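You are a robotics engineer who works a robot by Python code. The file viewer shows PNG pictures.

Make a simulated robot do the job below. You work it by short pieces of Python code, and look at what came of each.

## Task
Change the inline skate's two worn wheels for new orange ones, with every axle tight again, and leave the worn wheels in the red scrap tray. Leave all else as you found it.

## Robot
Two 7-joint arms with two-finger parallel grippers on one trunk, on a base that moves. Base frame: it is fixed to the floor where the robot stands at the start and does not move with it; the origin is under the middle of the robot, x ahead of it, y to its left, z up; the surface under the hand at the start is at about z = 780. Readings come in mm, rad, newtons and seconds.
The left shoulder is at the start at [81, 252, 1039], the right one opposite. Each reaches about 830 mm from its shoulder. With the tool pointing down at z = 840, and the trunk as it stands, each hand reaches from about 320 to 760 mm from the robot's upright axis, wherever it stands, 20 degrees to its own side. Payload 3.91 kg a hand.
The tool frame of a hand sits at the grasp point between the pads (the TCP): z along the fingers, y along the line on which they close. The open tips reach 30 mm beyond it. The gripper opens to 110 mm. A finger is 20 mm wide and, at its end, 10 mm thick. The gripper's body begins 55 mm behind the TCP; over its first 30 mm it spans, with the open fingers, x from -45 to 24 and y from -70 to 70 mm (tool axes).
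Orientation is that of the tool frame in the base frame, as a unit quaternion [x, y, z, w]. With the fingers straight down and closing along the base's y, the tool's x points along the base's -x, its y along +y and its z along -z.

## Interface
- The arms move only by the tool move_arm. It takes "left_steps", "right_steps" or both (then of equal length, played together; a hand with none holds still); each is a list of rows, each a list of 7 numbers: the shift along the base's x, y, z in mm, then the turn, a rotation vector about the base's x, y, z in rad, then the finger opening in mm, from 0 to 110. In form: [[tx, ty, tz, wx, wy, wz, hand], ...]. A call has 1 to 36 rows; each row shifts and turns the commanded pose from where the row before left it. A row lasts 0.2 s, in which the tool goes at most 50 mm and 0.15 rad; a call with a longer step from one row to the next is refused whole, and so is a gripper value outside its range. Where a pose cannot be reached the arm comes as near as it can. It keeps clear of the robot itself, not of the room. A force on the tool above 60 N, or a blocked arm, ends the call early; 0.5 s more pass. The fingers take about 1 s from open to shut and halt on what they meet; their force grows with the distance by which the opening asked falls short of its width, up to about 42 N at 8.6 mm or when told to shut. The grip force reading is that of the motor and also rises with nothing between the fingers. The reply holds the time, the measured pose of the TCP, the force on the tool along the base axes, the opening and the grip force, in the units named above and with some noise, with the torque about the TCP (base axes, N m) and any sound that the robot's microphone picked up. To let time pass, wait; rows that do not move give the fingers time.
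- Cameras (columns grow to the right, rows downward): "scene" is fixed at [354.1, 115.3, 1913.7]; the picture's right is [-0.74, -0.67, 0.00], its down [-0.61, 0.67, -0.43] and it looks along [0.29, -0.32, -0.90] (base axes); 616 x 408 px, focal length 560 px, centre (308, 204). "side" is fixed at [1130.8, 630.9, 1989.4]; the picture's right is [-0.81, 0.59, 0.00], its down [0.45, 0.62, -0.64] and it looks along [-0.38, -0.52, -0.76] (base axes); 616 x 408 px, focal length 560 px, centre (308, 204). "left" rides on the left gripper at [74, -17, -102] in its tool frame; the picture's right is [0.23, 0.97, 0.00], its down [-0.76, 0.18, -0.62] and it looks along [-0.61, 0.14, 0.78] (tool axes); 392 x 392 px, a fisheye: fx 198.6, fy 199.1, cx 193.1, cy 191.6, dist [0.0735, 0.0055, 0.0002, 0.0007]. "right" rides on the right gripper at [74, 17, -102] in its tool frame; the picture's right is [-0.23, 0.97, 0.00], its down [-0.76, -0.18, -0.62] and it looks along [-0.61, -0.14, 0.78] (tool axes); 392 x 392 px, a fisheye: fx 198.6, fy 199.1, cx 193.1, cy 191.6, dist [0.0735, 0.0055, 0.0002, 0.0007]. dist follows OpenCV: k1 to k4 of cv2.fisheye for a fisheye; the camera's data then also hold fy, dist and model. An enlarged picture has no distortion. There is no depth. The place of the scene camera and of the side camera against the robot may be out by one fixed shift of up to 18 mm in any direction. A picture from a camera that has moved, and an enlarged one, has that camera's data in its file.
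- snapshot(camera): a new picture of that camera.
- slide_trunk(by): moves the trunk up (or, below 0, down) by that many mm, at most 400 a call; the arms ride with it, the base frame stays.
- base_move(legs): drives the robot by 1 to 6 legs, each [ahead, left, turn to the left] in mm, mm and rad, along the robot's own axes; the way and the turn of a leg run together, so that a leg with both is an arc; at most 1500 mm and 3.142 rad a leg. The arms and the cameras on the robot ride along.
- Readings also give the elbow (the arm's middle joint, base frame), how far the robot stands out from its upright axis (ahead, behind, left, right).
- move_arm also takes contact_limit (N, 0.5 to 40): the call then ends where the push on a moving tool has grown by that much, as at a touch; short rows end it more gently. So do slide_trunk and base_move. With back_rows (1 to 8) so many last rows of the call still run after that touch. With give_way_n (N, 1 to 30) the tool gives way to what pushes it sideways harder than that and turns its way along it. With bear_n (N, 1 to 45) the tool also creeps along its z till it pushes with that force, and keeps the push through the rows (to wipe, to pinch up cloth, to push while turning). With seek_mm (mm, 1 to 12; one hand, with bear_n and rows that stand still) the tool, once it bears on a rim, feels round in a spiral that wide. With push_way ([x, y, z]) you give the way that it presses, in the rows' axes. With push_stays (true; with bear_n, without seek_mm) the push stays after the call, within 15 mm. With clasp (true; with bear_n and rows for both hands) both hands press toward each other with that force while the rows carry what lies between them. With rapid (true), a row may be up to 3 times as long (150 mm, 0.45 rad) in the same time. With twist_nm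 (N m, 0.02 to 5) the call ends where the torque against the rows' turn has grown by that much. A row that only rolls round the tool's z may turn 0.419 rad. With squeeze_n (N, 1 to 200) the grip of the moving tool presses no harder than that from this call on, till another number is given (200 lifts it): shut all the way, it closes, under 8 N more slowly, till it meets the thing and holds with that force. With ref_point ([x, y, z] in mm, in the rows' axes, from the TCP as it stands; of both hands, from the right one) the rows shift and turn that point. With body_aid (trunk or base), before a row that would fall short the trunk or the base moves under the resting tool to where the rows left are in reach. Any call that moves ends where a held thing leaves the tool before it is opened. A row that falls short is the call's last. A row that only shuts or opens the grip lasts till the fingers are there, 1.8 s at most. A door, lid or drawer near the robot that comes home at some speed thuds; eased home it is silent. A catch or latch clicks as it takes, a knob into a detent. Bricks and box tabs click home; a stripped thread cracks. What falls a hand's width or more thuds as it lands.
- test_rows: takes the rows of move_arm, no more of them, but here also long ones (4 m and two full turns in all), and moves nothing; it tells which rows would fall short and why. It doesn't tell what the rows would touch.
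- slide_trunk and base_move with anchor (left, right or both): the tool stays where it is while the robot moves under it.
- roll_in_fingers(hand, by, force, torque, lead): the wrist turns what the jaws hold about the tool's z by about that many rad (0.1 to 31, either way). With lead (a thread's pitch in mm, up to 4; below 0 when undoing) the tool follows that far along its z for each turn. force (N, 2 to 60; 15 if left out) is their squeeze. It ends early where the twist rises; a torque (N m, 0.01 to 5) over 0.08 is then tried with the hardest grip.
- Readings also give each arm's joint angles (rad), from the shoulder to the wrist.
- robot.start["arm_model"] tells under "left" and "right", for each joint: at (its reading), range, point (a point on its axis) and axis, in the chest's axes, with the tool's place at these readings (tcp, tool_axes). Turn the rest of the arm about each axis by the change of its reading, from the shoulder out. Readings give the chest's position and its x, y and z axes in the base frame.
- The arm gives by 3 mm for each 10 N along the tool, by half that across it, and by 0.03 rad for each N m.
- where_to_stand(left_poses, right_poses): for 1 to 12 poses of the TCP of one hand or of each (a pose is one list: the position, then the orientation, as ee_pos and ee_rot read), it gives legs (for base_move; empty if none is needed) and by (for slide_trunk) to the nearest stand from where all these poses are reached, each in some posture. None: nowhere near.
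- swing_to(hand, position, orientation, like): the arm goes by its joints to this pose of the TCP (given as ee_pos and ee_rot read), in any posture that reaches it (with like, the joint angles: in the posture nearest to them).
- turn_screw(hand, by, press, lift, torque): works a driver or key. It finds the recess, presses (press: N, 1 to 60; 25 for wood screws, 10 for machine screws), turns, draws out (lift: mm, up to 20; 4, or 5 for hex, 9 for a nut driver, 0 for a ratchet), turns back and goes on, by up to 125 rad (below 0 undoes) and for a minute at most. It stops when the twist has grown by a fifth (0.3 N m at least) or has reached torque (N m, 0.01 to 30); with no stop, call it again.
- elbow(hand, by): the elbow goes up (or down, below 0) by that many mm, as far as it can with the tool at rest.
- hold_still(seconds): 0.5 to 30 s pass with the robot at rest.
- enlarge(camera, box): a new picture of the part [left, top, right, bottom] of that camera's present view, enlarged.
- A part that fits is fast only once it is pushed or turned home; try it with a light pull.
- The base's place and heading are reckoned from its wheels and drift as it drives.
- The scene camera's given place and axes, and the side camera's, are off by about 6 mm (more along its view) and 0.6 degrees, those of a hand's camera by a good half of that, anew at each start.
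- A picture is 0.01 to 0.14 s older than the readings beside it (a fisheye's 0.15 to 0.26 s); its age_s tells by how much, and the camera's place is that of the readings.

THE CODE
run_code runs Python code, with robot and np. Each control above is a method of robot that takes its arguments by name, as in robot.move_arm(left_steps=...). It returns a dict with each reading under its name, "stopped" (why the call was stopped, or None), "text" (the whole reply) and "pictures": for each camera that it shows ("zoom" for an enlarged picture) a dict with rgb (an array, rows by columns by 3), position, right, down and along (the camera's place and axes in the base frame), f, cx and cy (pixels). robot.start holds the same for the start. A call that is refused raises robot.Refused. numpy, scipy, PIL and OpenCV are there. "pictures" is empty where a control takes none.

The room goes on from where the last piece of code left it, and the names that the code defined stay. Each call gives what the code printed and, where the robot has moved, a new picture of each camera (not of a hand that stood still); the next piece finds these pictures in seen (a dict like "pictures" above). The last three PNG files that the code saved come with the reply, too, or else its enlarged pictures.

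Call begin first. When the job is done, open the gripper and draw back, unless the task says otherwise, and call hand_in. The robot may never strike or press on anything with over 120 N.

Request:
begin()

```text
The code runs in /workdir/runs/start0.
t: 0.0
left_ee_pos: [442.8, 345.1, 1044.2]
left_ee_rot: [0.0, 1.0, 0.0, 0.0]
left_force: [-0.3, 0.4, -0.2]
left_moment: [0.03, 0.04, -0.02]
left_width: 109.9
left_finger_force: 0.1
left_joint angles: [0.201, 2.203, 0.656, 1.899, 2.176, -1.545, 0.646]
left_elbow: [182.5, 509.8, 1225.3]
right_ee_pos: [398.9, -446.0, 1036.2]
right_ee_rot: [0.0, 1.0, 0.0, 0.0]
right_force: [-0.5, -0.1, -0.1]
right_moment: [-0.01, -0.01, -0.01]
right_width: 110.0
right_finger_force: 0.1
right_joint angles: [0.536, 1.965, 0.351, 1.918, 2.044, -1.693, 0.457]
right_elbow: [113.0, -552.6, 1174.2]
trunk travel left (down, up): [-300.0, 214.0]
robot x, y, heading: [1.0, 1.9, -0.002]
stands out: [495.0, 316.0, 591.0, 632.0]
chest position: [63.2, 0.4, 1049.3]
chest axes: [[0.8328, 0.0, -0.5536], [0.0, 1.0, 0.0], [0.5536, 0.0, 0.8328]]
at 0 s; pictures: scene, right, left, side
```

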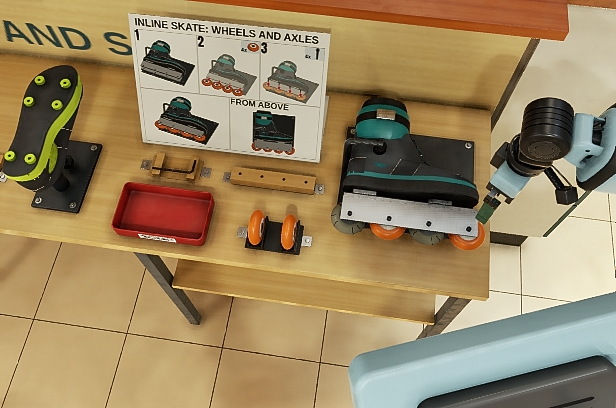

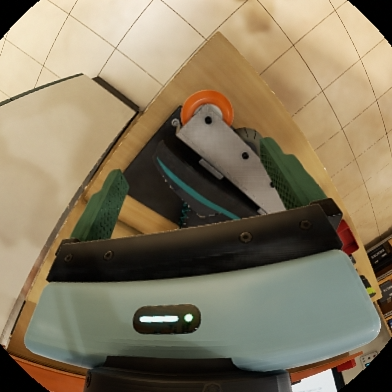

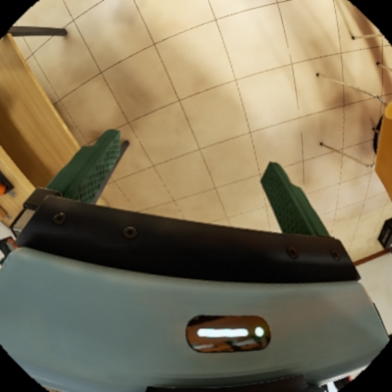

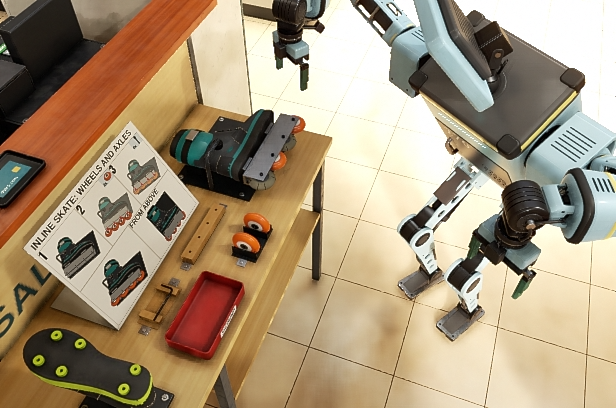

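```python
import os, json
from PIL import Image
print(robot.start.keys())
print(robot.start['arm_model'])
for k,v in robot.start['pictures'].items():
    print(k,{a:b for a,b in v.items() if a!='rgb'})
r=robot.enlarge(camera='scene',box=[125,5,335,170]); 
print(r['text']); print({a:b for a,b in r['pictures']['zoom'].items() if a!='rgb'}, r['pictures']['zoom']['rgb'].shape)
r=robot.enlarge(camera='scene',box=[320,90,500,260])
r=robot.enlarge(camera='scene',box=[100,140,330,270])
```

```text
dict_keys(['stopped', 'text', 't', 'left_ee_pos', 'left_ee_rot', 'left_force', 'left_moment', 'left_width', 'left_finger_force', 'left_joint angles', 'left_elbow', 'right_ee_pos', 'right_ee_rot', 'right_force', 'right_moment', 'right_width', 'right_finger_force', 'right_joint angles', 'right_elbow', 'trunk travel left (down, up)', 'robot x, y, heading', 'stands out', 'chest position', 'chest axes', 'pictures', 'arm_model'])
{'left': {'at': [0.20071, 2.20261, 0.65607, 1.89822, 2.17573, -1.54392, 0.64507], 'range': [[-1.15192, 2.96706], [-0.40143, 2.56563], [-2.56563, 2.56563], [0.03491, 2.51327], [-2.86234, 2.86234], [-2.00713, 2.00713], [-3.00197, 3.00197]], 'point': [[20.0, 182.0, 0.0], [20.0, 252.0, 0.0], [8.2, 332.6, 57.8], [1.2, 509.8, 211.8], [71.2, 470.2, 275.7], [213.3, 344.7, 363.5], [243.8, 344.7, 317.7]], 'axis': [[0.0, -1.0, 0.0], [0.9799, 0.0, 0.1994], [0.1178, -0.807, -0.5787], [0.7252, 0.468, -0.505], [-0.6802, 0.6006, -0.4203], [-0.5002, -0.7994, -0.3328], [-0.5539, -0.0001, 0.8326]], 'slides': [False, False, False, False, False, False, False], 'tcp': [318.6, 344.7, 205.3], 'tool_axes': [[-0.8326, -0.0006, -0.5539], [-0.0006, 1.0, -0.0003], [0.5539, 0.0001, -0.8326]]}, 'right': {'at': [0.53547, 1.96559, 0.35081, 1.91864, 2.0443, -1.69245, 0.45797], 'range': [[-1.15192,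 2.96706], [-0.40143, 2.56563], [-2.56563, 2.56563], [0.03491, 2.51327], [-2.86234, 2.86234], [-2.00713, 2.00713], [-3.00197, 3.00197]], 'point': [[20.0, -182.0, 0.0], [20.0, -252.0, 0.0], [0.4, -344.2, 33.0], [-26.0, -555.2, 132.6], [41.4, -536.8, 208.1], [182.1, -445.1, 332.2], [212.6, -445.1, 286.4]], 'axis': [[0.0, -1.0, 0.0], [-0.86, 0.0, -0.5103], [-0.1963, -0.9231, 0.3308], [-0.7379, 0.3612, 0.5701], [0.6739, 0.4389, 0.5943], [0.3681, -0.8969, 0.245], [0.5541, 0.0001, -0.8325]], 'slides': [False, False, False, False, False, False, False], 'tcp': [287.4, -445.1, 174.1], 'tool_axes': [[-0.8325, -0.0001, -0.5541], [-0.0001, 1.0, 0.0], [0.5541, 0.0001, -0.8325]]}}
scene {'position': array([ 354.1,  115.3, 1913.7]), 'right': array([-0.7412, -0.6713,  0.    ]), 'down': array([-0.6063,  0.6694, -0.4294]), 'along': array([ 0.2883, -0.3182, -0.9031]), 'f': 560.5, 'cx': 308.0, 'cy': 204.0, 'age_s': 0.083}
right {'position': array([ 325.2, -427.5, 1136.2]), 'right': array([0.2273, 0.9739, 0.0015]), 'down': array([ 0.7603, -0.1785,  0.6244]), 'along': array([ 0.6084, -0.1408, -0.781 ]), 'f': 198.6, 'cx': 193.1, 'cy': 191.6, 'fy': 199.1, 'dist': array([0.0735, 0.0055, 0.0002, 0.0007]), 'model': 'fisheye', 'age_s': 0.176}
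left {'position': array([ 368.1,  328.9, 1146.7]), 'right': array([-2.280e-01,  9.736e-01, -4.000e-04]), 'down': array([0.7602, 0.1783, 0.6247]), 'along': array([ 0.6083,  0.1423, -0.7808]), 'f': 198.6, 'cx': 193.1, 'cy': 191.6, 'fy': 199.1, 'dist': array([0.0735, 0.0055, 0.0002, 0.0007]), 'model': 'fisheye', 'age_s': 0.184}
side {'position': array([1130.8,  630.9, 1989.4]), 'right': array([-0.811 ,  0.5851,  0.    ]), 'down': array([ 0.4472,  0.6198, -0.6448]), 'along': array([-0.3773, -0.5229, -0.7643]), 'f': 560.5, 'cx': 308.0, 'cy': 204.0, 'age_s': 0.061}
2.47 times; it has an f, cx and cy of its own
{'position': array([ 354.1,  115.3, 1913.7]), 'right': array([-0.7412, -0.6713,  0.    ]), 'down': array([-0.6063,  0.6694, -0.4294]), 'along': array([ 0.2883, -0.3182, -0.9031]), 'f': 1385.9, 'cx': 500.9, 'cy': 492.1, 'age_s': 0.083} (408, 616, 3)
at 0 s; pictures: 002_zoom.png, 003_zoom.png, 004_zoom.png
```

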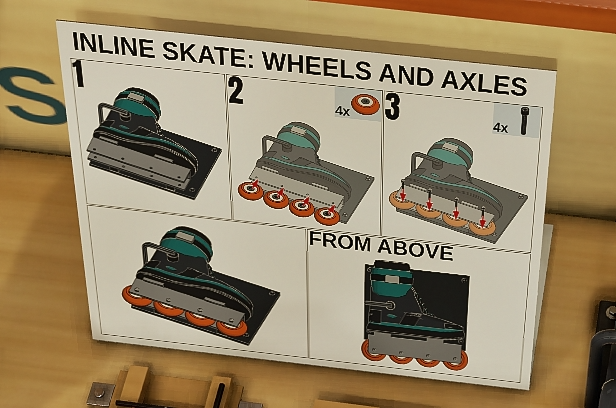

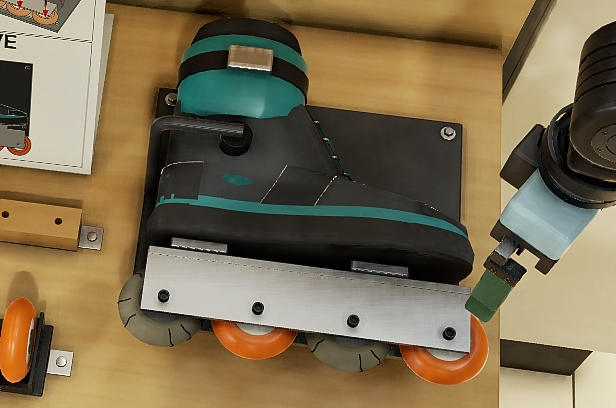

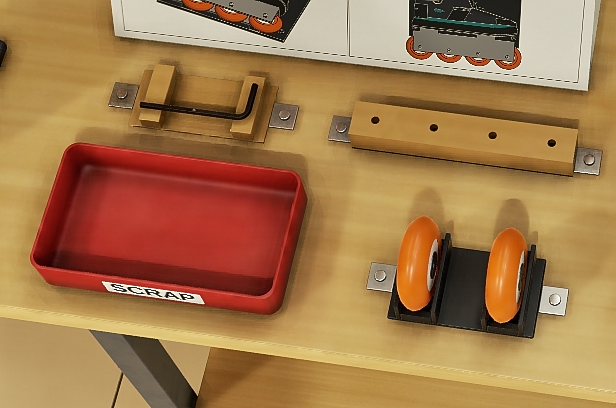

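```python
Z={}
def zoom(cam,box,name=None):
    r=robot.enlarge(camera=cam,box=box)
    p=r['pictures']['zoom']
    if name: Z[name]=p
    return p
zoom('side',[160,100,320,206],'side_skate')
zoom('side',[120,195,290,345],'side_tools')
zoom('scene',[135,145,225,195],'scene_key')
```

```text
at 0 s; pictures: 005_zoom.png, 006_zoom.png, 007_zoom.png
```

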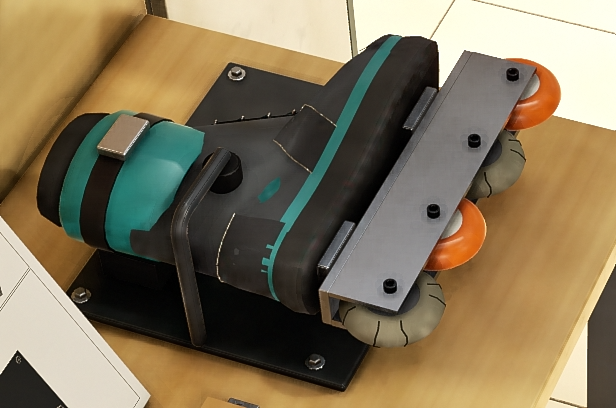

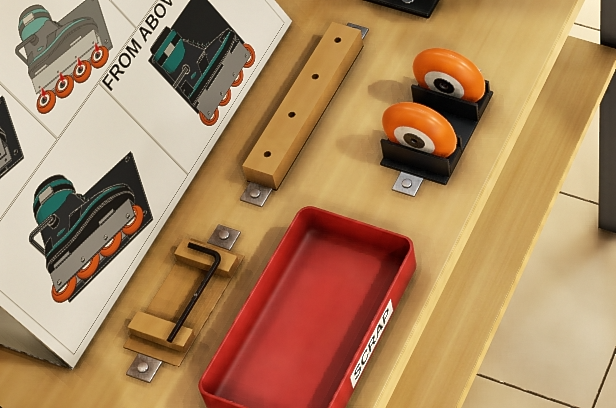

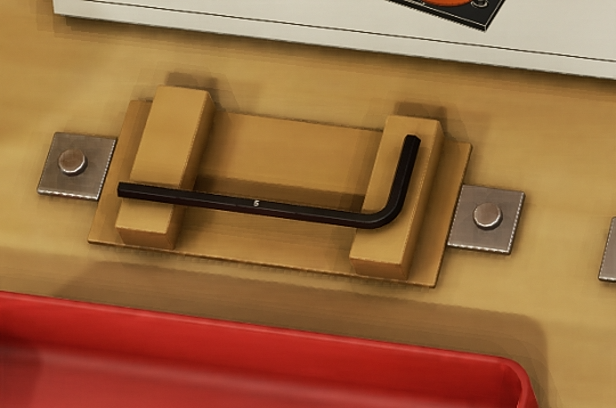

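```python
zoom('scene',[190,25,330,105],'card')
zoom('scene',[325,180,415,250],'scene_sk1')
zoom('scene',[405,185,495,255],'scene_sk2')
```

```text
at 0 s; pictures: 008_zoom.png, 009_zoom.png, 010_zoom.png
```

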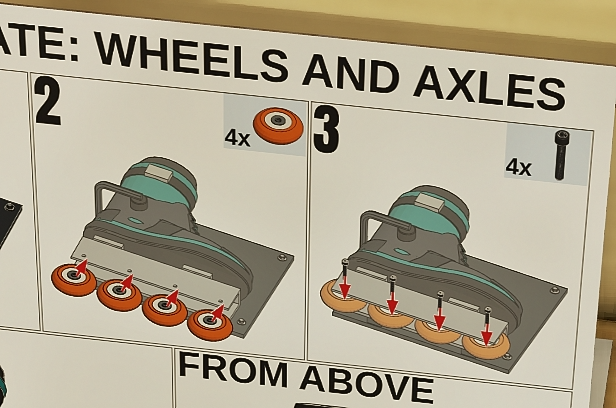

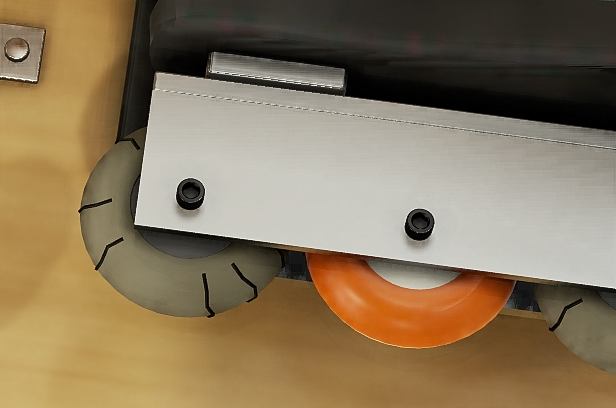

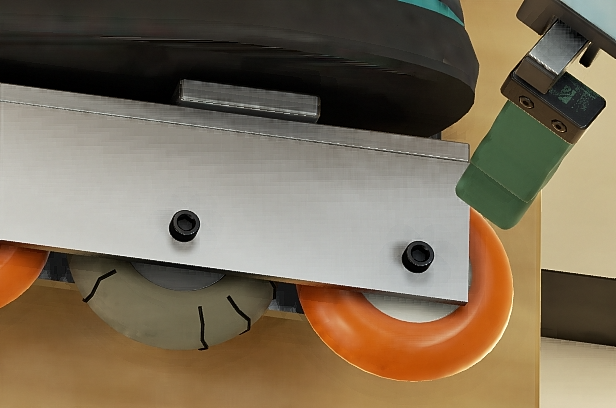

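```python
import cv2
from scipy.spatial.transform import Rotation as Rot
np.set_printoptions(precision=3,suppress=True,linewidth=160)
def ray(p,u,v):
    if p.get('model')=='fisheye':
        K=np.array([[p['f'],0,p['cx']],[0,p['fy'],p['cy']],[0,0,1.]])
        q=cv2.fisheye.undistortPoints(np.array([[[u,v]]],float),K,np.array(p['dist'],float))[0,0]
        x,y=q
    else:
        x=(u-p['cx'])/p['f']; y=(v-p['cy'])/p.get('fy',p['f'])
    d=x*np.array(p['right'])+y*np.array(p['down'])+np.array(p['along'])
    return np.array(p['position'],float),d/np.linalg.norm(d)
def proj(p,X):
    X=np.array(X,float)-p['position']
    c=np.array([X@p['right'],X@p['down'],X@p['along']])
    if p.get('model')=='fisheye':
        r=np.hypot(c[0],c[1]); th=np.arctan2(r,c[2]); k=p['dist']
        td=th*(1+k[0]*th**2+k[1]*th**4+k[2]*th**6+k[3]*th**8)
        return np.array([p['cx']+p['f']*td*c[0]/r,p['cy']+p['fy']*td*c[1]/r])
    return np.array([p['cx']+p['f']*c[0]/c[2],p['cy']+p.get('fy',p['f'])*c[1]/c[2]])
def tri(*obs):
    A=np.zeros((3,3));b=np.zeros(3);rs=[]
    for p,u,v in obs:
        o,d=ray(p,u,v); M=np.eye(3)-np.outer(d,d); A+=M;b+=M@o; rs.append((o,M))
    X=np.linalg.solve(A,b)
    return X,np.array([np.linalg.norm(M@(X-o)) for o,M in rs])
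def onz(p,u,v,z):
    o,d=ray(p,u,v); return o+d*(z-o[2])/d[2]
s1,s2,sd=Z['scene_sk1'],Z['scene_sk2'],Z['side_skate']
print('screws')
for o in [((s1,190,191),(sd,390,284)),((s1,420,221),(sd,433,209)),((s2,184,223),(sd,474,139)),((s2,418,254),(sd,513,72))]:
    print(tri(*o))
print('frame corners')
for o in [((s1,134,224),(sd,397,311)),((s2,468,302),(sd,538,64)),((s1,156,72),(sd,319,290)),((s2,469,143),(sd,465,51))]:
    print(tri(*o))
st=Z['side_tools']; sk=Z['scene_key']
sc=zoom('scene',[100,140,330,270],'scene_tools')
print('key')
for o in [((sk,119,189),(st,171,339)),((sk,413,138),(st,189,245)),((sk,390,215),(st,218,257))]:
    print(tri(*o))
print('block holes')
for o in [((sc,375,120),(st,267,154)),((sc,434,128),(st,291,114)),((sc,492,135),(st,315,76)),((sc,552,143),(st,337,40))]:
    print(tri(*o))
print('tabs')
for o in [((sc,379,275),(st,407,183)),((sc,340,127),(st,255,193)),((sc,285,115),(st,225,235)),((sc,123,94),(st,144,367))]:
    print(tri(*o))
print('wheels top')
for o in [((sc,420,255),(st,420,113)),((sc,508,267),(st,450,58))]:
    print(tri(*o))
print('tray')
for o in [((sc,303,172),(st,303,207)),((sc,278,300),(st,413,240))]:
    print(tri(*o))
```

```text
screws
(array([ 614.156, -300.805,  862.187]), array([2.823, 2.823]))
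(array([ 546.754, -346.946,  861.134]), array([2.928, 2.928]))
(array([ 479.37 , -392.304,  860.318]), array([2.956, 2.956]))
(array([ 411.503, -437.806,  860.323]), array([2.954, 2.954]))
frame corners
(array([ 621.914, -279.882,  856.987]), array([2.985, 2.985]))
(array([ 388.345, -436.179,  857.74 ]), array([3.241, 3.241]))
(array([ 655.658, -331.341,  855.364]), array([2.766, 2.766]))
(array([ 423.109, -489.416,  852.012]), array([2.362, 2.362]))
key
(array([1044.84 , -112.977,  782.824]), array([2.519, 2.519]))
(array([ 988.213, -194.163,  778.852]), array([2.612, 2.612]))
(array([ 972.377, -168.428,  777.403]), array([2.041, 2.041]))
block holes
(array([ 882.44 , -236.973,  787.196]), array([3.018, 3.018]))
(array([ 840.249, -265.844,  786.594]), array([3.462, 3.462]))
(array([ 798.261, -293.321,  787.752]), array([3.054, 3.054]))
(array([ 756.273, -322.928,  785.411]), array([3.231, 3.231]))
tabs
(array([ 785.335, -142.056,  768.014]), array([2.725, 2.725]))
(array([ 909.347, -217.844,  767.041]), array([2.864, 2.864]))
(array([ 954.244, -194.224,  764.697]), array([2.421, 2.421]))
(array([1075.12 , -113.209,  764.48 ]), array([2.401, 2.401]))
wheels top
(array([ 750.808, -162.725,  830.105]), array([3.641, 3.641]))
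(array([ 692.204, -201.506,  831.422]), array([3.831, 3.831]))
tray
(array([ 886.362, -157.846,  797.368]), array([1.84, 1.84]))
(array([820.692, -67.379, 794.425]), array([3.729, 3.729]))
at 0 s; pictures: 011_zoom.png
```

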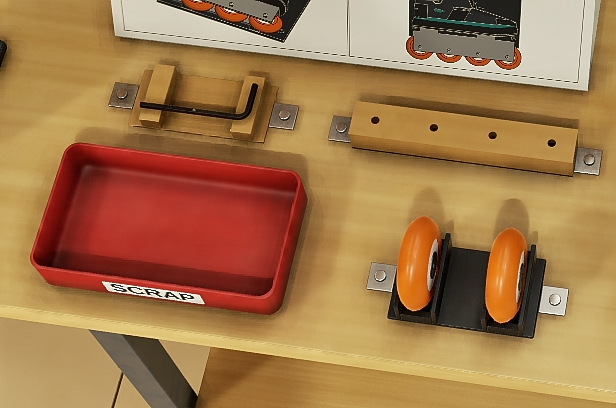

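```python
S=robot.start['pictures']['scene']; D=robot.start['pictures']['side']
ang=np.arctan2(-300.805+437.806,614.156-411.503); print(np.degrees(ang))
HEAD=ang-np.pi/2
def Rz(a): return Rot.from_rotvec([0,0,a]).as_matrix()
RW=Rz(HEAD)  # work->base ; work x = into the bench, y = left
def W(p): return RW.T@np.array(p,float)
def B(p): return RW@np.array(p,float)
print('table corner',W(tri((S,489,297),(D,332,137))[0]),tri((S,489,297),(D,332,137))[1])
for u,v in [(0,231),(250,266),(489,297),(490,112),(330,95)]:
    print('tab',W(onz(S,u,v,763)))
print('card', W(tri((S,128,13),(D,-2,255))[0]), W(tri((S,331,34),(D,129,121))[0]),W(tri((S,320,162),(D,198,201))[0]),W(tri((S,143,142),(D,118,330))[0]))
for n,p in dict(s1=[614.156, -300.805,  862.187],s3=[ 479.37 , -392.304,  860.318],keytip=[1044.84 , -112.977,  782.824],keyshort=[ 988.213, -194.163,  778.852],h1=[ 882.44 , -236.973,  787.196],h4=[ 756.273, -322.928,  785.411],w1=[ 750.808, -162.725,  830.105],w2=[ 692.204, -201.506,  831.422],t1=[ 886.362, -157.846,  797.368],t2=[820.692, -67.379, 794.425]).items(): print(n,W(p))
print('feet',[W(onz(D,u,v,0)) for u,v in [(400,285),(412,298),(445,272),(436,325),(452,340),(484,312)]])
print('leg', W(onz(D,316,280,0)), W(onz(S,195,322,0)))
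zoom('side',[380,130,560,350]); zoom('side',[0,0,308,204])
```

```text
34.06016270723167
table corner [489.368  24.633 756.217] [3.55 3.55]
tab [ 482.114 1103.465  763.   ]
tab [479.968 538.277 763.   ]
tab [483.387  27.005 763.   ]
tab [956.38  26.34 763.  ]
tab [951.501 423.275 763.   ]
card [952.731 873.954 998.35 ] [ 914.079  425.297 1025.698] [759.571 422.32  767.954] [754.411 850.019 765.188]
s1 [593.168 340.328 862.187]
s3 [593.482 177.419 860.318]
keytip [678.772 802.323 782.824]
keyshort [714.316 709.941 778.852]
h1 [690.542 598.338 787.196]
h4 [691.09  445.674 785.411]
w1 [555.309 530.871 830.105]
w2 [554.616 460.6   831.422]
t1 [627.186 645.903 797.368]
t2 [515.459 642.166 794.425]
feet [array([179.693,  -4.942,   0.   ]), array([118.761,  38.409,   0.   ]), array([  17.326, -132.478,    0.   ]), array([  2.06 , 125.107,   0.   ]), array([-69.024, 167.207,   0.   ]), array([-166.14,    2.24,    0.  ])]
leg [514.31   91.838   0.   ] [504.243 807.52    0.   ]
at 0 s; pictures: 012_zoom.png, 013_zoom.png
```

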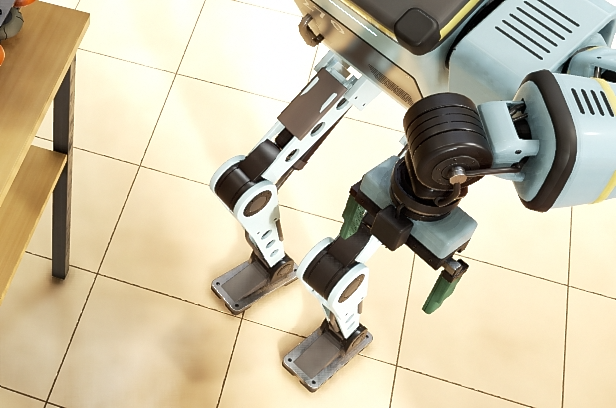

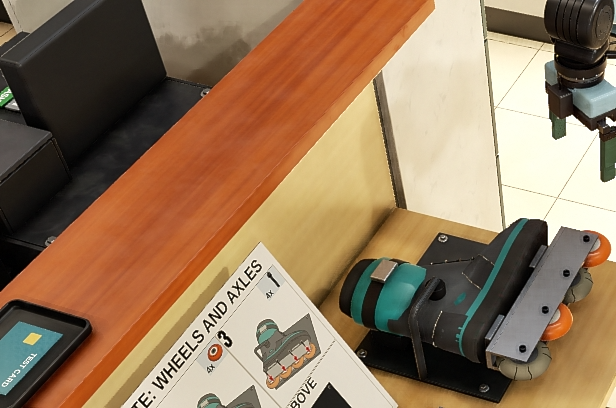

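```python
from scipy.optimize import least_squares
AM=robot.start['arm_model']
def fk_chest(h,q,allj=False):
    m=AM[h]; R=np.eye(3); t=np.zeros(3); pts=[]
    for i in range(7):
        p=np.array(m['point'][i]); a=np.array(m['axis'][i]); a=a/np.linalg.norm(a)
        pts.append(R@p+t)
        Ri=Rot.from_rotvec(a*(q[i]-m['at'][i])).as_matrix()
        t=R@(p-Ri@p)+t; R=R@Ri
    T=R@np.array(m['tcp'])+t; O=R@np.array(m['tool_axes']).T
    return (T,O,pts) if allj else (T,O)
CP=np.array(robot.start['chest position']); CA=np.array(robot.start['chest axes']).T
print(CP+CA@fk_chest('left',robot.start['left_joint angles'])[0])
def ori(z,x=None,y=None):
    z=np.array(z,float); z/=np.linalg.norm(z)
    if x is not None:
        x=np.array(x,float); x=x-z*(x@z); x/=np.linalg.norm(x); y=np.cross(z,x)
    else:
        y=np.array(y,float); y=y-z*(y@z); y/=np.linalg.norm(y); x=np.cross(y,z)
    return np.column_stack([x,y,z])
def down(yaw=0): return Rz(yaw)@ori([0,0,-1],x=[-1,0,0])
rng=np.random.default_rng(0)
def ik(h,p,R,cp,ca,n=6,q0=None):
    rg=np.array(AM[h]['range']); pc=ca.T@(np.array(p,float)-cp); Rc=ca.T@R; out=[]
    mid=rg.mean(1); half=(rg[:,1]-rg[:,0])/2
    def f(q):
        T,O=fk_chest(h,q)
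        return np.r_[T-pc,200*Rot.from_matrix(Rc.T@O).as_rotvec(),0.5*((q-mid)/half)**3]
    for k in range(n):
        qs=np.array(AM[h]['at'] if q0 is None else q0) if k==0 else rng.uniform(rg[:,0],rg[:,1])
        s=least_squares(f,np.clip(qs,rg[:,0]+1e-3,rg[:,1]-1e-3),bounds=(rg[:,0],rg[:,1]),max_nfev=40)
        e=np.linalg.norm(s.fun[:6])
        if e<1.0: out.append((np.min(np.minimum(s.x-rg[:,0],rg[:,1]-s.x)),s.x,cp+ca@fk_chest(h,s.x,True)[2][3]))
    return out
import time
def horiz(yaw,camleft): # tool z along +X turned by yaw; camera to left or right
    return Rz(yaw)@ori([1,0,0],x=[0,1 if camleft else -1,0])
poses={'key+':('left',[679,760,808],down(np.pi/2)),'key-':('left',[679,760,808],down(-np.pi/2)),
 'ax3':('left',[593,177,888],down(0)),'blk':('left',[691,446,830],down(0)),
 'rack':('left',[555,460,845],down(0)),
 'wh3L':('left',[545,177,841],horiz(0,True)),'wh3R':('left',[545,177,841],horiz(0,False)),
 'wh1L':('left',[545,340,841],horiz(0,True)),'wh1R':('left',[545,340,841],horiz(0,False)),
 'wh3Lout':('left',[475,177,841],horiz(0,True)),'wh1Lout':('left',[475,340,841],horiz(0,True)),
 'sc1':('right',[593,340,940],down(0)),'sc3':('right',[593,177,940],down(0))}
t0=time.time()
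for st_ in [(60,330),(120,330)]:
    print(st_)
    for n,(h,p,R) in poses.items():
        o=ik(h,p,R,CP+[st_[0],st_[1],0],CA,n=2)
        print('  ',n,[(round(a,2),b.round(2),c.round(0)) for a,b,c in o[:1]])
print(time.time()-t0)
print('white', [W(onz(S,u,v,0)) for u,v in [(490,242),(521,246),(527,237)]])
```

```text
[ 441.826  345.02  1043.879]
(60, 330)
   key+ [(np.float64(0.11), array([-0.58,  2.45,  0.6 ,  1.16,  2.2 , -1.11,  1.73]), array([ 396.,  781., 1120.]))]
   key- [(np.float64(0.22), array([-0.73,  2.34,  0.95,  1.16,  1.92, -1.25, -1.33]), array([ 386.,  804., 1084.]))]
   ax3 []
   blk []
   rack [(np.float64(0.0), array([-0.81,  2.57,  1.35,  1.85,  1.67, -1.41,  1.25]), array([ 432.,  739., 1082.]))]
   wh3L []
   wh3R []
   wh1L [(np.float64(0.02), array([ 2.41, -0.25, -2.47,  2.07, -2.76,  1.99, -2.05]), array([ 454.,  483., 1096.]))]
   wh1R [(np.float64(0.04), array([ 1.81,  0.21, -1.94,  2.07, -0.43, -1.97, -2.93]), array([448., 625., 916.]))]
   wh3Lout []
   wh1Lout [(np.float64(0.31), array([ 0.53,  0.05, -1.02,  2.2 , -1.27, -1.1 , -0.63]), array([138., 574., 704.]))]
   sc1 [(np.float64(0.39), array([ 2.37,  0.15, -1.59,  1.39, -1.36,  1.62, -1.9 ]), array([ 466.,   60., 1109.]))]
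   sc3 [(np.float64(0.0), array([-0.64,  2.57,  1.37,  1.68,  1.86, -1.53,  1.07]), array([ 419.,  -78., 1133.]))]
(120, 330)
   key+ [(np.float64(0.25), array([-0.42,  2.31,  0.51,  1.48,  2.07, -1.03,  1.88]), array([ 413.,  818., 1143.]))]
   key- [(np.float64(0.37), array([-0.56,  2.19,  0.8 ,  1.48,  1.87, -1.18, -1.19]), array([ 401.,  841., 1106.]))]
   ax3 []
   blk [(np.float64(0.49), array([ 2.16,  0.44, -1.63,  1.5 ,  1.58, -1.51,  1.05]), array([ 513.,  698., 1038.]))]
   rack [(np.float64(0.03), array([-0.68,  2.54,  1.22,  2.08,  1.7 , -1.3 ,  1.42]), array([ 480.,  749., 1114.]))]
   wh3L [(np.float64(0.17), array([ 1.1 , -0.23, -1.46,  1.66, -1.08, -1.63, -0.34]), array([358., 476., 764.]))]
   wh3R [(np.float64(0.08), array([ 0.73, -0.32, -1.19,  1.66,  1.75,  1.26, -0.47]), array([255., 450., 737.]))]
   wh1L [(np.float64(0.16), array([ 0.21, -0.24, -0.76,  2.18, -1.35, -0.64, -0.8 ]), array([104., 484., 734.]))]
   wh1R []
   wh3Lout []
   wh1Lout []
   sc1 []
   sc3 [(np.float64(0.07), array([-0.5 ,  2.5 ,  1.26,  1.92,  1.93, -1.44,  1.2 ]), array([ 456.,  -98., 1161.]))]
8.848182678222656
white [array([ 944.985, -195.264,    0.   ]), array([ 945.128, -307.349,    0.   ]), array([ 984.09, -329.92,    0.  ])]
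at 0 s; pictures: none, as the robot has not moved
```

```python
TR={0:(CP.copy(),CA.copy())}
r=robot.slide_trunk(by=100); print(r['text']); TR[100]=(np.array(r['chest position']),np.array(r['chest axes']).T)
r=robot.slide_trunk(by=100); print(r['text']); TR[200]=(np.array(r['chest position']),np.array(r['chest axes']).T)
LAST=r
```

```text
t: 1.8
left_ee_pos: [443.0, 344.2, 1142.5]
left_ee_rot: [0.0, 1.0, 0.0, 0.001]
left_force: [0.1, 0.4, 1.6]
left_moment: [-0.01, -0.02, 0.0]
left_width: 109.9
left_finger_force: 0.1
left_joint angles: [0.094, 2.292, 0.569, 1.836, 2.232, -1.477, 0.574]
left_elbow: [171.4, 490.6, 1343.2]
right_ee_pos: [399.4, -445.0, 1134.8]
right_ee_rot: [0.0, 1.0, 0.0, 0.001]
right_force: [-0.3, 0.1, 0.6]
right_moment: [0.01, 0.03, -0.02]
right_width: 110.0
right_finger_force: 0.0
right_joint angles: [0.367, 2.047, 0.33, 1.862, 2.086, -1.621, 0.408]
right_elbow: [109.8, -544.6, 1295.6]
trunk travel left (down, up): [-400.0, 114.0]
robot x, y, heading: [1.0, 1.9, -0.002]
stands out: [494.0, 291.0, 573.0, 621.0]
chest position: [45.7, 1.0, 1146.1]
chest axes: [[0.8927, 0.0, -0.4506], [0.0, 1.0, 0.0], [0.4506, 0.0, 0.8927]]
t: 3.6
left_ee_pos: [446.0, 344.2, 1241.5]
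left_ee_rot: [-0.001, 1.0, -0.001, -0.002]
left_force: [0.7, -0.5, -0.8]
left_moment: [-0.03, 0.01, 0.0]
left_width: 109.9
left_finger_force: 0.0
left_joint angles: [-0.326, 2.389, 0.579, 1.662, 2.258, -1.431, 0.485]
left_elbow: [161.4, 466.6, 1455.2]
right_ee_pos: [402.2, -443.8, 1234.4]
right_ee_rot: [0.0, 1.0, 0.0, -0.003]
right_force: [0.4, 0.7, 0.0]
right_moment: [0.01, 0.01, 0.04]
right_width: 110.0
right_finger_force: 0.0
right_joint angles: [-0.126, 2.166, 0.393, 1.709, 2.133, -1.52, 0.332]
right_elbow: [102.4, -519.0, 1425.5]
trunk travel left (down, up): [-500.0, 14.0]
robot x, y, heading: [1.1, 1.9, -0.002]
stands out: [496.0, 280.0, 548.0, 598.0]
chest position: [-3.7, 0.2, 1250.6]
chest axes: [[0.9826, 0.0, -0.1858], [0.0, 1.0, -0.0001], [0.1858, 0.0001, 0.9826]]
at 4 s; pictures: scene, right, left, side
```

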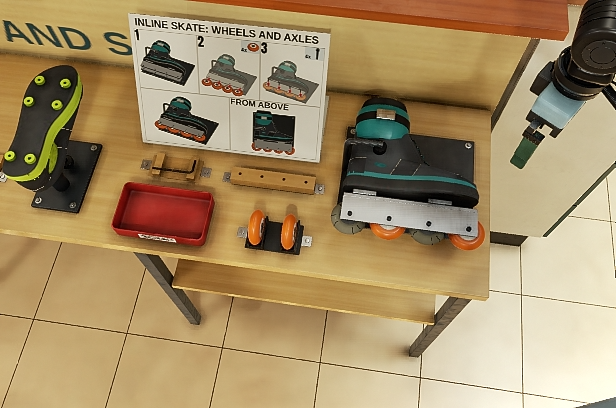

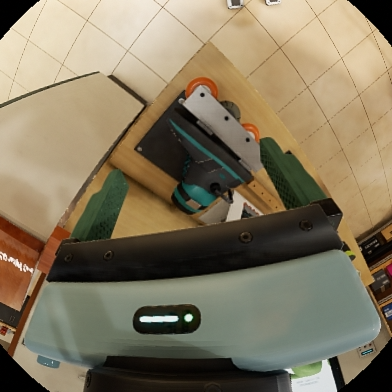

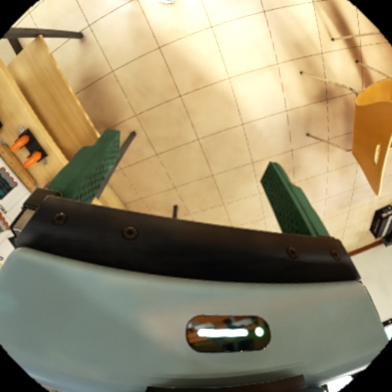

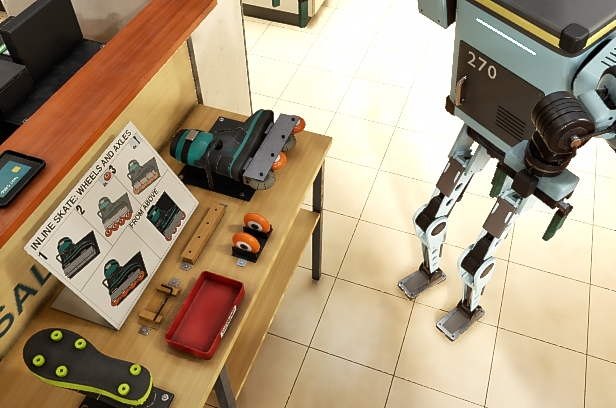

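```python
def rodv(a,th):
    K=np.array([[0,-a[2],a[1]],[a[2],0,-a[0]],[-a[1],a[0],0]])
    return np.eye(3)+np.sin(th)[:,None,None]*K+(1-np.cos(th))[:,None,None]*(K@K)
def fkv(h,Q):
    m=AM[h]; N=len(Q); R=np.tile(np.eye(3),(N,1,1)); t=np.zeros((N,3)); P=[];A=[]
    for i in range(7):
        p=np.array(m['point'][i]); a=np.array(m['axis'][i]); a=a/np.linalg.norm(a)
        P.append(R@p+t); A.append(R@a)
        Ri=rodv(a,Q[:,i]-m['at'][i])
        t=np.einsum('nij,nj->ni',R,p-Ri@p)+t; R=R@Ri
    return R@np.array(m['tcp'])+t, R@np.array(m['tool_axes']).T, np.stack(P,1), np.stack(A,1)
def ikv(h,p,R,cp,ca,N=60,Q0=None,it=40):
    rg=np.array(AM[h]['range']); pc=ca.T@(np.array(p,float)-cp); Rc=ca.T@R
    Q=rng.uniform(rg[:,0],rg[:,1],(N,7)) if Q0 is None else np.array(Q0,float).reshape(-1,7).copy()
    mid=rg.mean(1); half=(rg[:,1]-rg[:,0])/2
    for k in range(it):
        T,O,P,A=fkv(h,Q)
        e=np.c_[(pc-T)/200,Rot.from_matrix(Rc@O.transpose(0,2,1)).as_rotvec()]
        J=np.concatenate([np.cross(A,T[:,None]-P)/200,A],2).transpose(0,2,1)
        Jp=J.transpose(0,2,1)@np.linalg.inv(J@J.transpose(0,2,1)+(1e-2 if k<it-10 else 1e-5)*np.eye(6))
        g=-0.3*((Q-mid)/half)**7 if k<it-6 else 0*Q
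        dq=np.einsum('nij,nj->ni',Jp,e-np.einsum('nij,nj->ni',J,g))+g
        s=np.maximum(1,np.abs(dq).max(1)/0.5)[:,None]
        Q=np.clip(Q+dq/s,rg[:,0],rg[:,1])
    T,O,P,A=fkv(h,Q)
    e=np.linalg.norm(np.c_[(pc-T),200*Rot.from_matrix(Rc@O.transpose(0,2,1)).as_rotvec()],axis=1)
    ok=e<1.5; Q=Q[ok]; mg=np.minimum(Q-rg[:,0],rg[:,1]-Q).min(1); el=cp+P[ok][:,3]@ca.T
    o=np.argsort(-mg)
    return mg[o],Q[o],el[o]
t0=time.time()
for tr in (0,100,200):
  cp,ca=TR[tr]
  for name,z,R in [('down',890,down(0)),('hL',841,horiz(0,True)),('hR',841,horiz(0,False))]:
    print(tr,name)
    for X in (380,460,540,620):
        row=[]
        for Y in (-150,-50,50,150,250,350,450):
            mg,Q,el=ikv('left',[X,Y,z],R,cp,ca,N=30,it=30)
            row.append('%.2f'%mg[0] if len(mg) else ' -- ')
        print('  ',X,' '.join(row))
print(time.time()-t0)
```

```text
0 down
   380 0.21 0.50 0.39 0.22 0.16 0.22 0.36
   460 0.19 0.49 0.51 0.44 0.43 0.50 0.55
   540 0.07 0.43 0.56 0.54 0.43 0.40 0.52
   620  --  0.24 0.49 0.46 0.44 0.35 0.40
0 hL
   380 0.15 0.43 0.16  --   --   --  0.15
   460 0.20 0.45 0.30 0.13 0.06 0.12 0.29
   540 0.20 0.37 0.49 0.33 0.28 0.33 0.48
   620 0.14 0.49 0.66 0.58 0.53 0.58 0.72
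0 hR
   380 0.12 0.40 0.16  --   --   --  0.15
   460 0.16 0.41 0.30 0.13 0.06 0.12 0.29
   540 0.16 0.46 0.49 0.33 0.28 0.33 0.48
   620 0.12 0.39 0.54 0.58 0.53 0.58 0.72
100 down
   380 0.20 0.50 0.45 0.29 0.23 0.28 0.44
   460 0.17 0.49 0.57 0.58 0.53 0.57 0.61
   540 0.01 0.40 0.67 0.61 0.65 0.62 0.38
   620  --  0.13 0.51 0.64 0.60 0.62 0.60
100 hL
   380 0.21 0.50 0.45 0.29 0.23 0.28 0.44
   460 0.20 0.47 0.58 0.43 0.37 0.42 0.57
   540 0.15 0.47 0.74 0.63 0.57 0.62 0.76
   620 0.04 0.41 0.70 0.88 0.83 0.87 1.01
100 hR
   380 0.20 0.49 0.45 0.29 0.23 0.28 0.44
   460 0.17 0.48 0.58 0.43 0.37 0.42 0.57
   540 0.14 0.44 0.65 0.63 0.57 0.62 0.76
   620 0.03 0.38 0.63 0.67 0.66 0.76 1.02
200 down
   380 0.17 0.49 0.69 0.58 0.53 0.57 0.72
   460 0.03 0.40 0.68 0.71 0.75 0.73 0.75
   540  --  0.20 0.54 0.73 0.76 0.54 0.66
   620  --   --   --  0.47 0.60 0.48  -- 
200 hL
   380 0.12 0.45 0.70 0.75 0.70 0.74 0.89
   460 0.02 0.39 0.69 0.90 0.86 0.91 1.06
   540  --  0.29 0.61 0.79 1.05 1.14 1.17
   620  --   --  0.44 0.71 0.91 0.99 0.77
200 hR
   380 0.11 0.42 0.61 0.75 0.70 0.74 0.89
   460 0.02 0.39 0.69 0.91 0.86 0.91 1.06
   540  --  0.28 0.59 0.82 0.74 1.09 1.17
   620  --   --  0.43 0.70 0.90 0.99 0.77
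19.387404680252075
at 4 s; pictures: none, as the robot has not moved
```

```python
r=robot.base_move(legs=[[0,0,HEAD+0.002],[100,270,0]]); print(r['text']); LAST=r
print(W(list(r['robot x, y, heading'][:2])+[0]),HEAD)
```

```text
t: 9.4
left_ee_pos: [812.3, -123.4, 1243.7]
left_ee_rot: [0.478, 0.878, -0.002, 0.0]
left_force: [0.7, 0.4, 0.7]
left_moment: [0.0, 0.02, 0.0]
left_width: 109.9
left_finger_force: 0.1
left_joint angles: [-0.321, 2.388, 0.579, 1.665, 2.258, -1.431, 0.487]
left_elbow: [760.0, 179.5, 1458.4]
right_ee_pos: [126.0, -514.7, 1236.0]
right_ee_rot: [0.48, 0.878, 0.0, -0.001]
right_force: [0.8, -0.2, -0.4]
right_moment: [0.01, -0.01, 0.02]
right_width: 110.0
right_finger_force: 0.0
right_joint angles: [-0.124, 2.166, 0.393, 1.707, 2.133, -1.522, 0.332]
right_elbow: [-99.1, -303.8, 1429.6]
trunk travel left (down, up): [-500.0, 14.0]
robot x, y, heading: [282.8, 59.2, -1.001]
stands out: [493.0, 280.0, 549.0, 598.0]
chest position: [281.0, 65.5, 1250.7]
chest axes: [[0.5307, -0.8273, -0.1841], [0.8417, 0.54, -0.0004], [0.0997, -0.1547, 0.9829]]
[109.342 267.441   0.   ] -0.9763343437887185
at 9 s; pictures: scene, right, left, side
```

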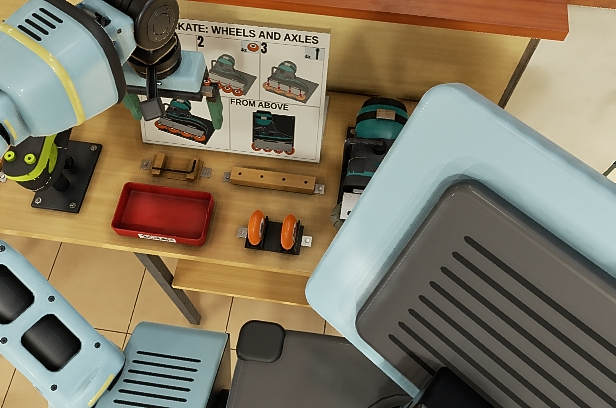

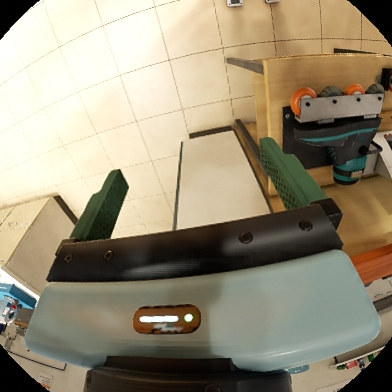

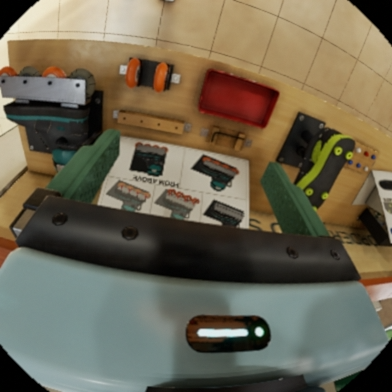

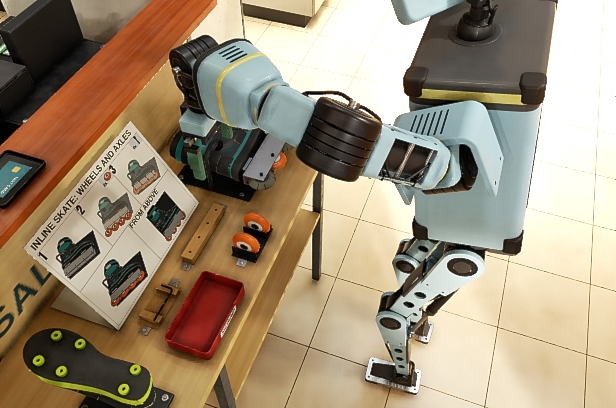

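```python
def upd(r):
    global LAST
    if 'left_ee_pos' in r: LAST=r
    return r
def pose(h,r=None):
    r=r or LAST
    return W(r[h+'_ee_pos']), RW.T@Rot.from_quat(r[h+'_ee_rot']).as_matrix()
def qof(R): return Rot.from_matrix(RW@R).as_quat().tolist()
def chest(r=None):
    r=r or LAST
    return W(r['chest position']), RW.T@np.array(r['chest axes']).T
def status(h,r=None):
    r=r or LAST
    p,R=pose(h,r)
    print(h,'p',p.round(1),'z',R[:,2].round(3),'x',R[:,0].round(3),'F',W(r[h+'_force']).round(1),'M',W(r[h+'_moment']).round(2),'w',r[h+'_width'],'gf',r[h+'_finger_force'],'q',np.round(r[h+'_joint angles'],2),'stop:',r.get('stopped'))
GW={'left':110,'right':110}
def rows_to(h,p=None,R=None,w=None,v=35,wv=0.12,nmin=1,frm=None):
    p0,R0=frm if frm is not None else pose(h)
    p=p0 if p is None else np.array(p,float); R=R0 if R is None else R
    d=B(p-p0); rv=B(Rot.from_matrix(R@R0.T).as_rotvec())
    n=int(max(nmin,np.ceil(np.linalg.norm(d)/v),np.ceil(np.linalg.norm(rv)/wv)))
    w=GW[h] if w is None else w
    return [list(map(float,np.r_[d/n,rv/n,w]))]*n
def run(h,rows,**kw):
    r=None
    for i in range(0,len(rows),36):
        r=upd(robot.move_arm(**{h+'_steps':rows[i:i+36]},**kw))
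        GW[h]=rows[min(i+35,len(rows)-1)][6]
        extra=[l for l in r['text'].split('\n') if not (l.split(':')[0] in r or l.startswith('at '))]
        if extra: print('  >>',extra)
        if r['stopped']: print('STOPPED',r['stopped']); break
    return r
def go(h,p=None,R=None,w=None,v=35,wv=0.12,nmin=1,still=0,quiet=False,**kw):
    rows=rows_to(h,p,R,w,v,wv,nmin)
    rows=rows+[[0,0,0,0,0,0,rows[-1][6]]]*still
    r=run(h,rows,**kw)
    if not quiet: status(h)
    return r
def rel(h,d=(0,0,0),rv=(0,0,0),w=None,v=35,wv=0.12,nmin=1,still=0,quiet=False,**kw):
    d=B(d); rv=B(rv); n=int(max(nmin,np.ceil(np.linalg.norm(d)/v),np.ceil(np.linalg.norm(rv)/wv)))
    w=GW[h] if w is None else w
    rows=[list(map(float,np.r_[d/n,rv/n,w]))]*n+[[0,0,0,0,0,0,w]]*still
    r=run(h,rows,**kw)
    if not quiet: status(h)
    return r
def Rx(a): return Rot.from_rotvec([a,0,0]).as_matrix()
def Ry(a): return Rot.from_rotvec([0,a,0]).as_matrix()
rb=W(list(LAST['robot x, y, heading'][:2])+[0]); rh=LAST['robot x, y, heading'][2]-HEAD
def chest_at(tr): return rb+Rz(rh)@TR[tr][0], Rz(rh)@TR[tr][1]
def show(h,p,R,tr=100,N=120):
    cp,ca=chest_at(tr); mg,Q,el=ikv(h,p,R,cp,ca,N=N)
    seen_=set()
    for m,q,e in zip(mg,Q,el):
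        key=(q[1]>np.pi/2,q[5]>0,q[2]>0)
        if key in seen_: continue
        seen_.add(key); print('    %.2f'%m,q.round(2),e.round(0))
for n,(h,p,R) in {'key+':('left',[679,760,808],down(np.pi/2)),'key-':('left',[679,760,808],down(-np.pi/2)),
 'ax3':('left',[593,177,888],down(0)),'ax1':('left',[593,340,888],down(0)),'blk':('left',[691,446,830],down(0)),
 'rack':('left',[555,460,845],down(0)),
 'wh3L':('left',[545,177,841],horiz(0,True)),'wh3R':('left',[545,177,841],horiz(0,False)),
 'wh1L':('left',[545,340,841],horiz(0,True)),'wh1R':('left',[545,340,841],horiz(0,False)),
 'hoL+':('left',[540,300,1020],Rx(-np.pi/4)@down(np.pi/2)),'hoL-':('left',[540,300,1020],Rx(-np.pi/4)@down(-np.pi/2)),
 'hoR':('right',[540,260,1060],Rx(np.pi/4)@down(0)),
 'sc1':('right',[593,340,940],down(0)),'sc3':('right',[593,177,940],down(0))}.items():
    print(n); show(h,p,R)
```

```text
key+
    0.76 [ 1.86  1.   -1.73  1.13 -1.53  1.25 -1.41] [ 387.  777. 1095.]
    0.75 [ 1.83  1.   -1.68  1.13  1.59 -1.26  1.73] [ 385.  778. 1091.]
    0.39 [ 2.06 -0.01  2.09  1.13  1.31  1.11 -2.61] [ 513.  535. 1128.]
    0.36 [ 1.98 -0.04  1.95  1.13 -1.68 -1.2   0.51] [ 512.  524. 1106.]
    0.26 [-0.87  2.31  0.58  1.13 -0.99  0.94 -1.52] [ 421.  748. 1166.]
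    0.25 [-0.9   2.29  0.65  1.13  2.1  -0.97  1.64] [ 417.  753. 1161.]
key-
    0.76 [ 1.85  1.   -1.72  1.13 -1.53  1.25  1.73] [ 386.  778. 1094.]
    0.74 [ 1.83  1.   -1.68  1.13  1.59 -1.26 -1.41] [ 385.  778. 1091.]
    0.36 [ 1.97 -0.05  1.94  1.13 -1.67 -1.21 -2.63] [ 512.  523. 1104.]
    0.34 [ 1.93 -0.06  1.86  1.13  1.54  1.26  0.51] [ 510.  519. 1092.]
    0.26 [-0.88  2.3   0.6   1.13 -1.01  0.95  1.63] [ 419.  750. 1164.]
    0.26 [-0.9   2.29  0.64  1.13  2.1  -0.96 -1.5 ] [ 417.  752. 1161.]
ax3
    0.38 [ 1.9  -0.02 -1.58  1.34  1.44 -1.54  1.39] [ 507.  473. 1092.]
    0.38 [ 1.9  -0.02 -1.58  1.34 -1.7   1.54 -1.76] [ 507.  473. 1092.]
ax1
    0.70 [ 2.13  0.42 -1.87  1.76  1.61 -1.3   1.34] [ 496.  622. 1159.]
    0.69 [ 2.14  0.42 -1.87  1.76 -1.53  1.3  -1.8 ] [ 496.  622. 1159.]
blk
    0.73 [ 1.97  0.53 -1.82  1.39  1.56 -1.28  0.89] [ 483.  656. 1108.]
    0.71 [ 1.95  0.54 -1.79  1.39 -1.6   1.3  -2.25] [ 482.  657. 1104.]
rack
    0.50 [ 1.73  0.82 -1.52  2.01 -1.83  1.5  -1.93] [ 422.  737. 1064.]
    0.50 [ 1.74  0.82 -1.52  2.01  1.31 -1.5   1.22] [ 422.  737. 1064.]
    0.12 [-0.85  2.45  0.92  2.01  1.55 -1.05  1.28] [ 451.  707. 1188.]
    0.11 [-0.84  2.45  0.91  2.01 -1.59  1.04 -1.86] [ 451.  706. 1190.]
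wh3L
    0.40 [ 0.97  0.   -1.52  1.62 -1.06 -1.57 -0.07] [341. 485. 847.]
    0.08 [ 0.52 -0.14 -1.05  1.62  1.65  1.08  2.92] [208. 447. 812.]
wh3R
    0.37 [ 0.76 -0.03 -1.3   1.62  1.88  1.36 -0.16] [282. 476. 822.]
    0.09 [ 1.39 -0.07 -1.95  1.62 -0.6  -1.91 -2.9 ] [435. 462. 929.]
wh1L
    0.48 [ 0.21  0.1  -0.67  2.03 -1.41 -0.7  -0.31] [117. 534. 809.]
    0.22 [ 0.1  -0.07 -0.53  2.03  1.65  0.49  2.78] [ 83. 484. 819.]
wh1R
    0.48 [ 0.21  0.1  -0.67  2.03  1.73  0.7  -0.31] [117. 534. 809.]
    0.21 [ 0.11 -0.04 -0.55  2.03 -1.48 -0.53  2.79] [ 88. 493. 817.]
hoL+
    0.41 [ 1.43  0.56 -0.78  2.1  -1.64  1.41 -0.25] [436. 672. 988.]
    0.31 [ 2.39  0.74 -1.93  2.1   2.06 -0.6   2.69] [ 435.  718. 1218.]
    0.15 [-0.69  2.41  1.14  2.1  -1.02  0.56 -0.5 ] [ 434.  713. 1232.]
    0.12 [-0.62  2.44  1.05  2.1   2.23 -0.5   2.56] [ 431.  706. 1251.]
hoL-
    0.41 [ 1.36  0.5  -0.68  2.1   1.46 -1.51 -0.26] [432. 654. 966.]
    0.41 [ 2.52  0.7  -2.08  2.1  -0.93  0.51  2.57] [ 431.  707. 1249.]
    0.17 [-0.76  2.39  1.23  2.1   2.05 -0.61 -0.44] [ 436.  718. 1215.]
    0.08 [-0.53  2.49  0.94  2.1  -0.75  0.44  2.43] [ 427.  696. 1274.]
hoR
    0.50 [ 1.54  0.4  -0.79  2.01  1.51 -1.48  1.37] [ 451. -102. 1006.]
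    0.50 [ 1.58  0.43 -0.83  2.01 -1.61  1.44 -1.76] [ 452. -111. 1016.]
    0.05 [-0.77  2.52  1.36  2.01  2.09 -0.7   1.17] [ 435. -163. 1225.]
    0.04 [-0.73  2.52  1.32  2.01 -1.02  0.67 -1.99] [ 433. -161. 1234.]
sc1
    0.37 [ 2.03 -0.03 -1.59  1.36  1.57 -1.55  1.36] [ 499.   46. 1135.]
    0.37 [ 2.07 -0.03 -1.64  1.36 -1.52  1.51 -1.78] [ 499.   46. 1147.]
sc3
    0.68 [ 2.26  0.41 -1.87  1.75 -1.4   1.33 -1.88] [ 475. -100. 1198.]
    0.59 [ 2.17  0.43 -1.76  1.75  1.67 -1.42  1.28] [ 476. -105. 1174.]
at 9 s; pictures: none, as the robot has not moved
```

```python
def iknear(h,p,R,q0,ch=None):
    cp,ca=ch or chest(); Q0=np.array(q0)+rng.normal(0,0.1,(10,7))
    mg,Q,el=ikv(h,p,R,cp,ca,Q0=Q0)
    return (mg[0],Q[0],el[0]) if len(mg) else None
def swing(h,p,R,like=None):
    kw=dict(hand=h,position=B(p).tolist(),orientation=qof(R))
    if like is not None: kw['like']=[float(x) for x in like]
    r=upd(robot.swing_to(**kw)); status(h); 
    extra=[l for l in r['text'].split('\n') if not (l.split(':')[0] in r or l.startswith('at '))]
    if extra: print('  >>',extra)
    return r
status('left');status('right')
pl=[560,600,1200]; pr=[520,-120,1200]
a=iknear('left',pl,down(0),[2.2,0.9,-1.9,1.7,1.6,-1.3,0.9]); print(a)
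b=iknear('right',pr,down(0),[2.2,0.9,-1.9,1.7,1.6,-1.3,0.9]); print(b)
try:
    swing('left',pl,down(0),a[1])
except robot.Refused as e: print('ref',e)
try:
    swing('right',pr,down(0),b[1])
except robot.Refused as e: print('ref',e)
```

```text
left p [ 557.2  603.8 1243.7] z [ 0.002 -0.004 -1.   ] x [-1.     0.021 -0.002] F [0.1 0.8 0.7] M [-0.02  0.01  0.  ] w 109.9 gf 0.1 q [-0.32  2.39  0.58  1.66  2.26 -1.43  0.49] stop: None
right p [ 497.  -183.9 1236. ] z [-0.002 -0.001 -1.   ] x [-1.     0.024  0.002] F [ 0.6  0.6 -0.4] M [0.01 0.   0.02] w 110.0 gf 0.0 q [-0.12  2.17  0.39  1.71  2.13 -1.52  0.33] stop: None
(np.float64(0.29237145116296603), array([ 2.255,  1.007, -1.809,  1.731,  1.86 , -1.715,  0.737]), array([ 316.436,  782.252, 1337.438]))
(np.float64(0.2506896442931972), array([ 2.276,  1.126, -1.805,  1.783,  1.837, -1.756,  0.632]), array([ 260.413, -274.199, 1325.508]))
left p [ 560.1  600.2 1201.1] z [ 0.001  0.003 -1.   ] x [-1.     0.002 -0.001] F [ 0.1  0.4 -0.5] M [-0.01 -0.    0.  ] w 109.9 gf 0.1 q [ 2.16  1.01 -1.69  1.73  1.82 -1.76  0.75] stop: None
right p [ 520.5 -121.  1200.3] z [ 0.004  0.    -1.   ] x [-1.     0.002 -0.004] F [-0.1 -0.  -0.8] M [-0.03 -0.01  0.01] w 110.0 gf 0.0 q [ 2.22  1.13 -1.72  1.79  1.82 -1.79  0.64] stop: None
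at 21 s; pictures: scene, right, left, side
```

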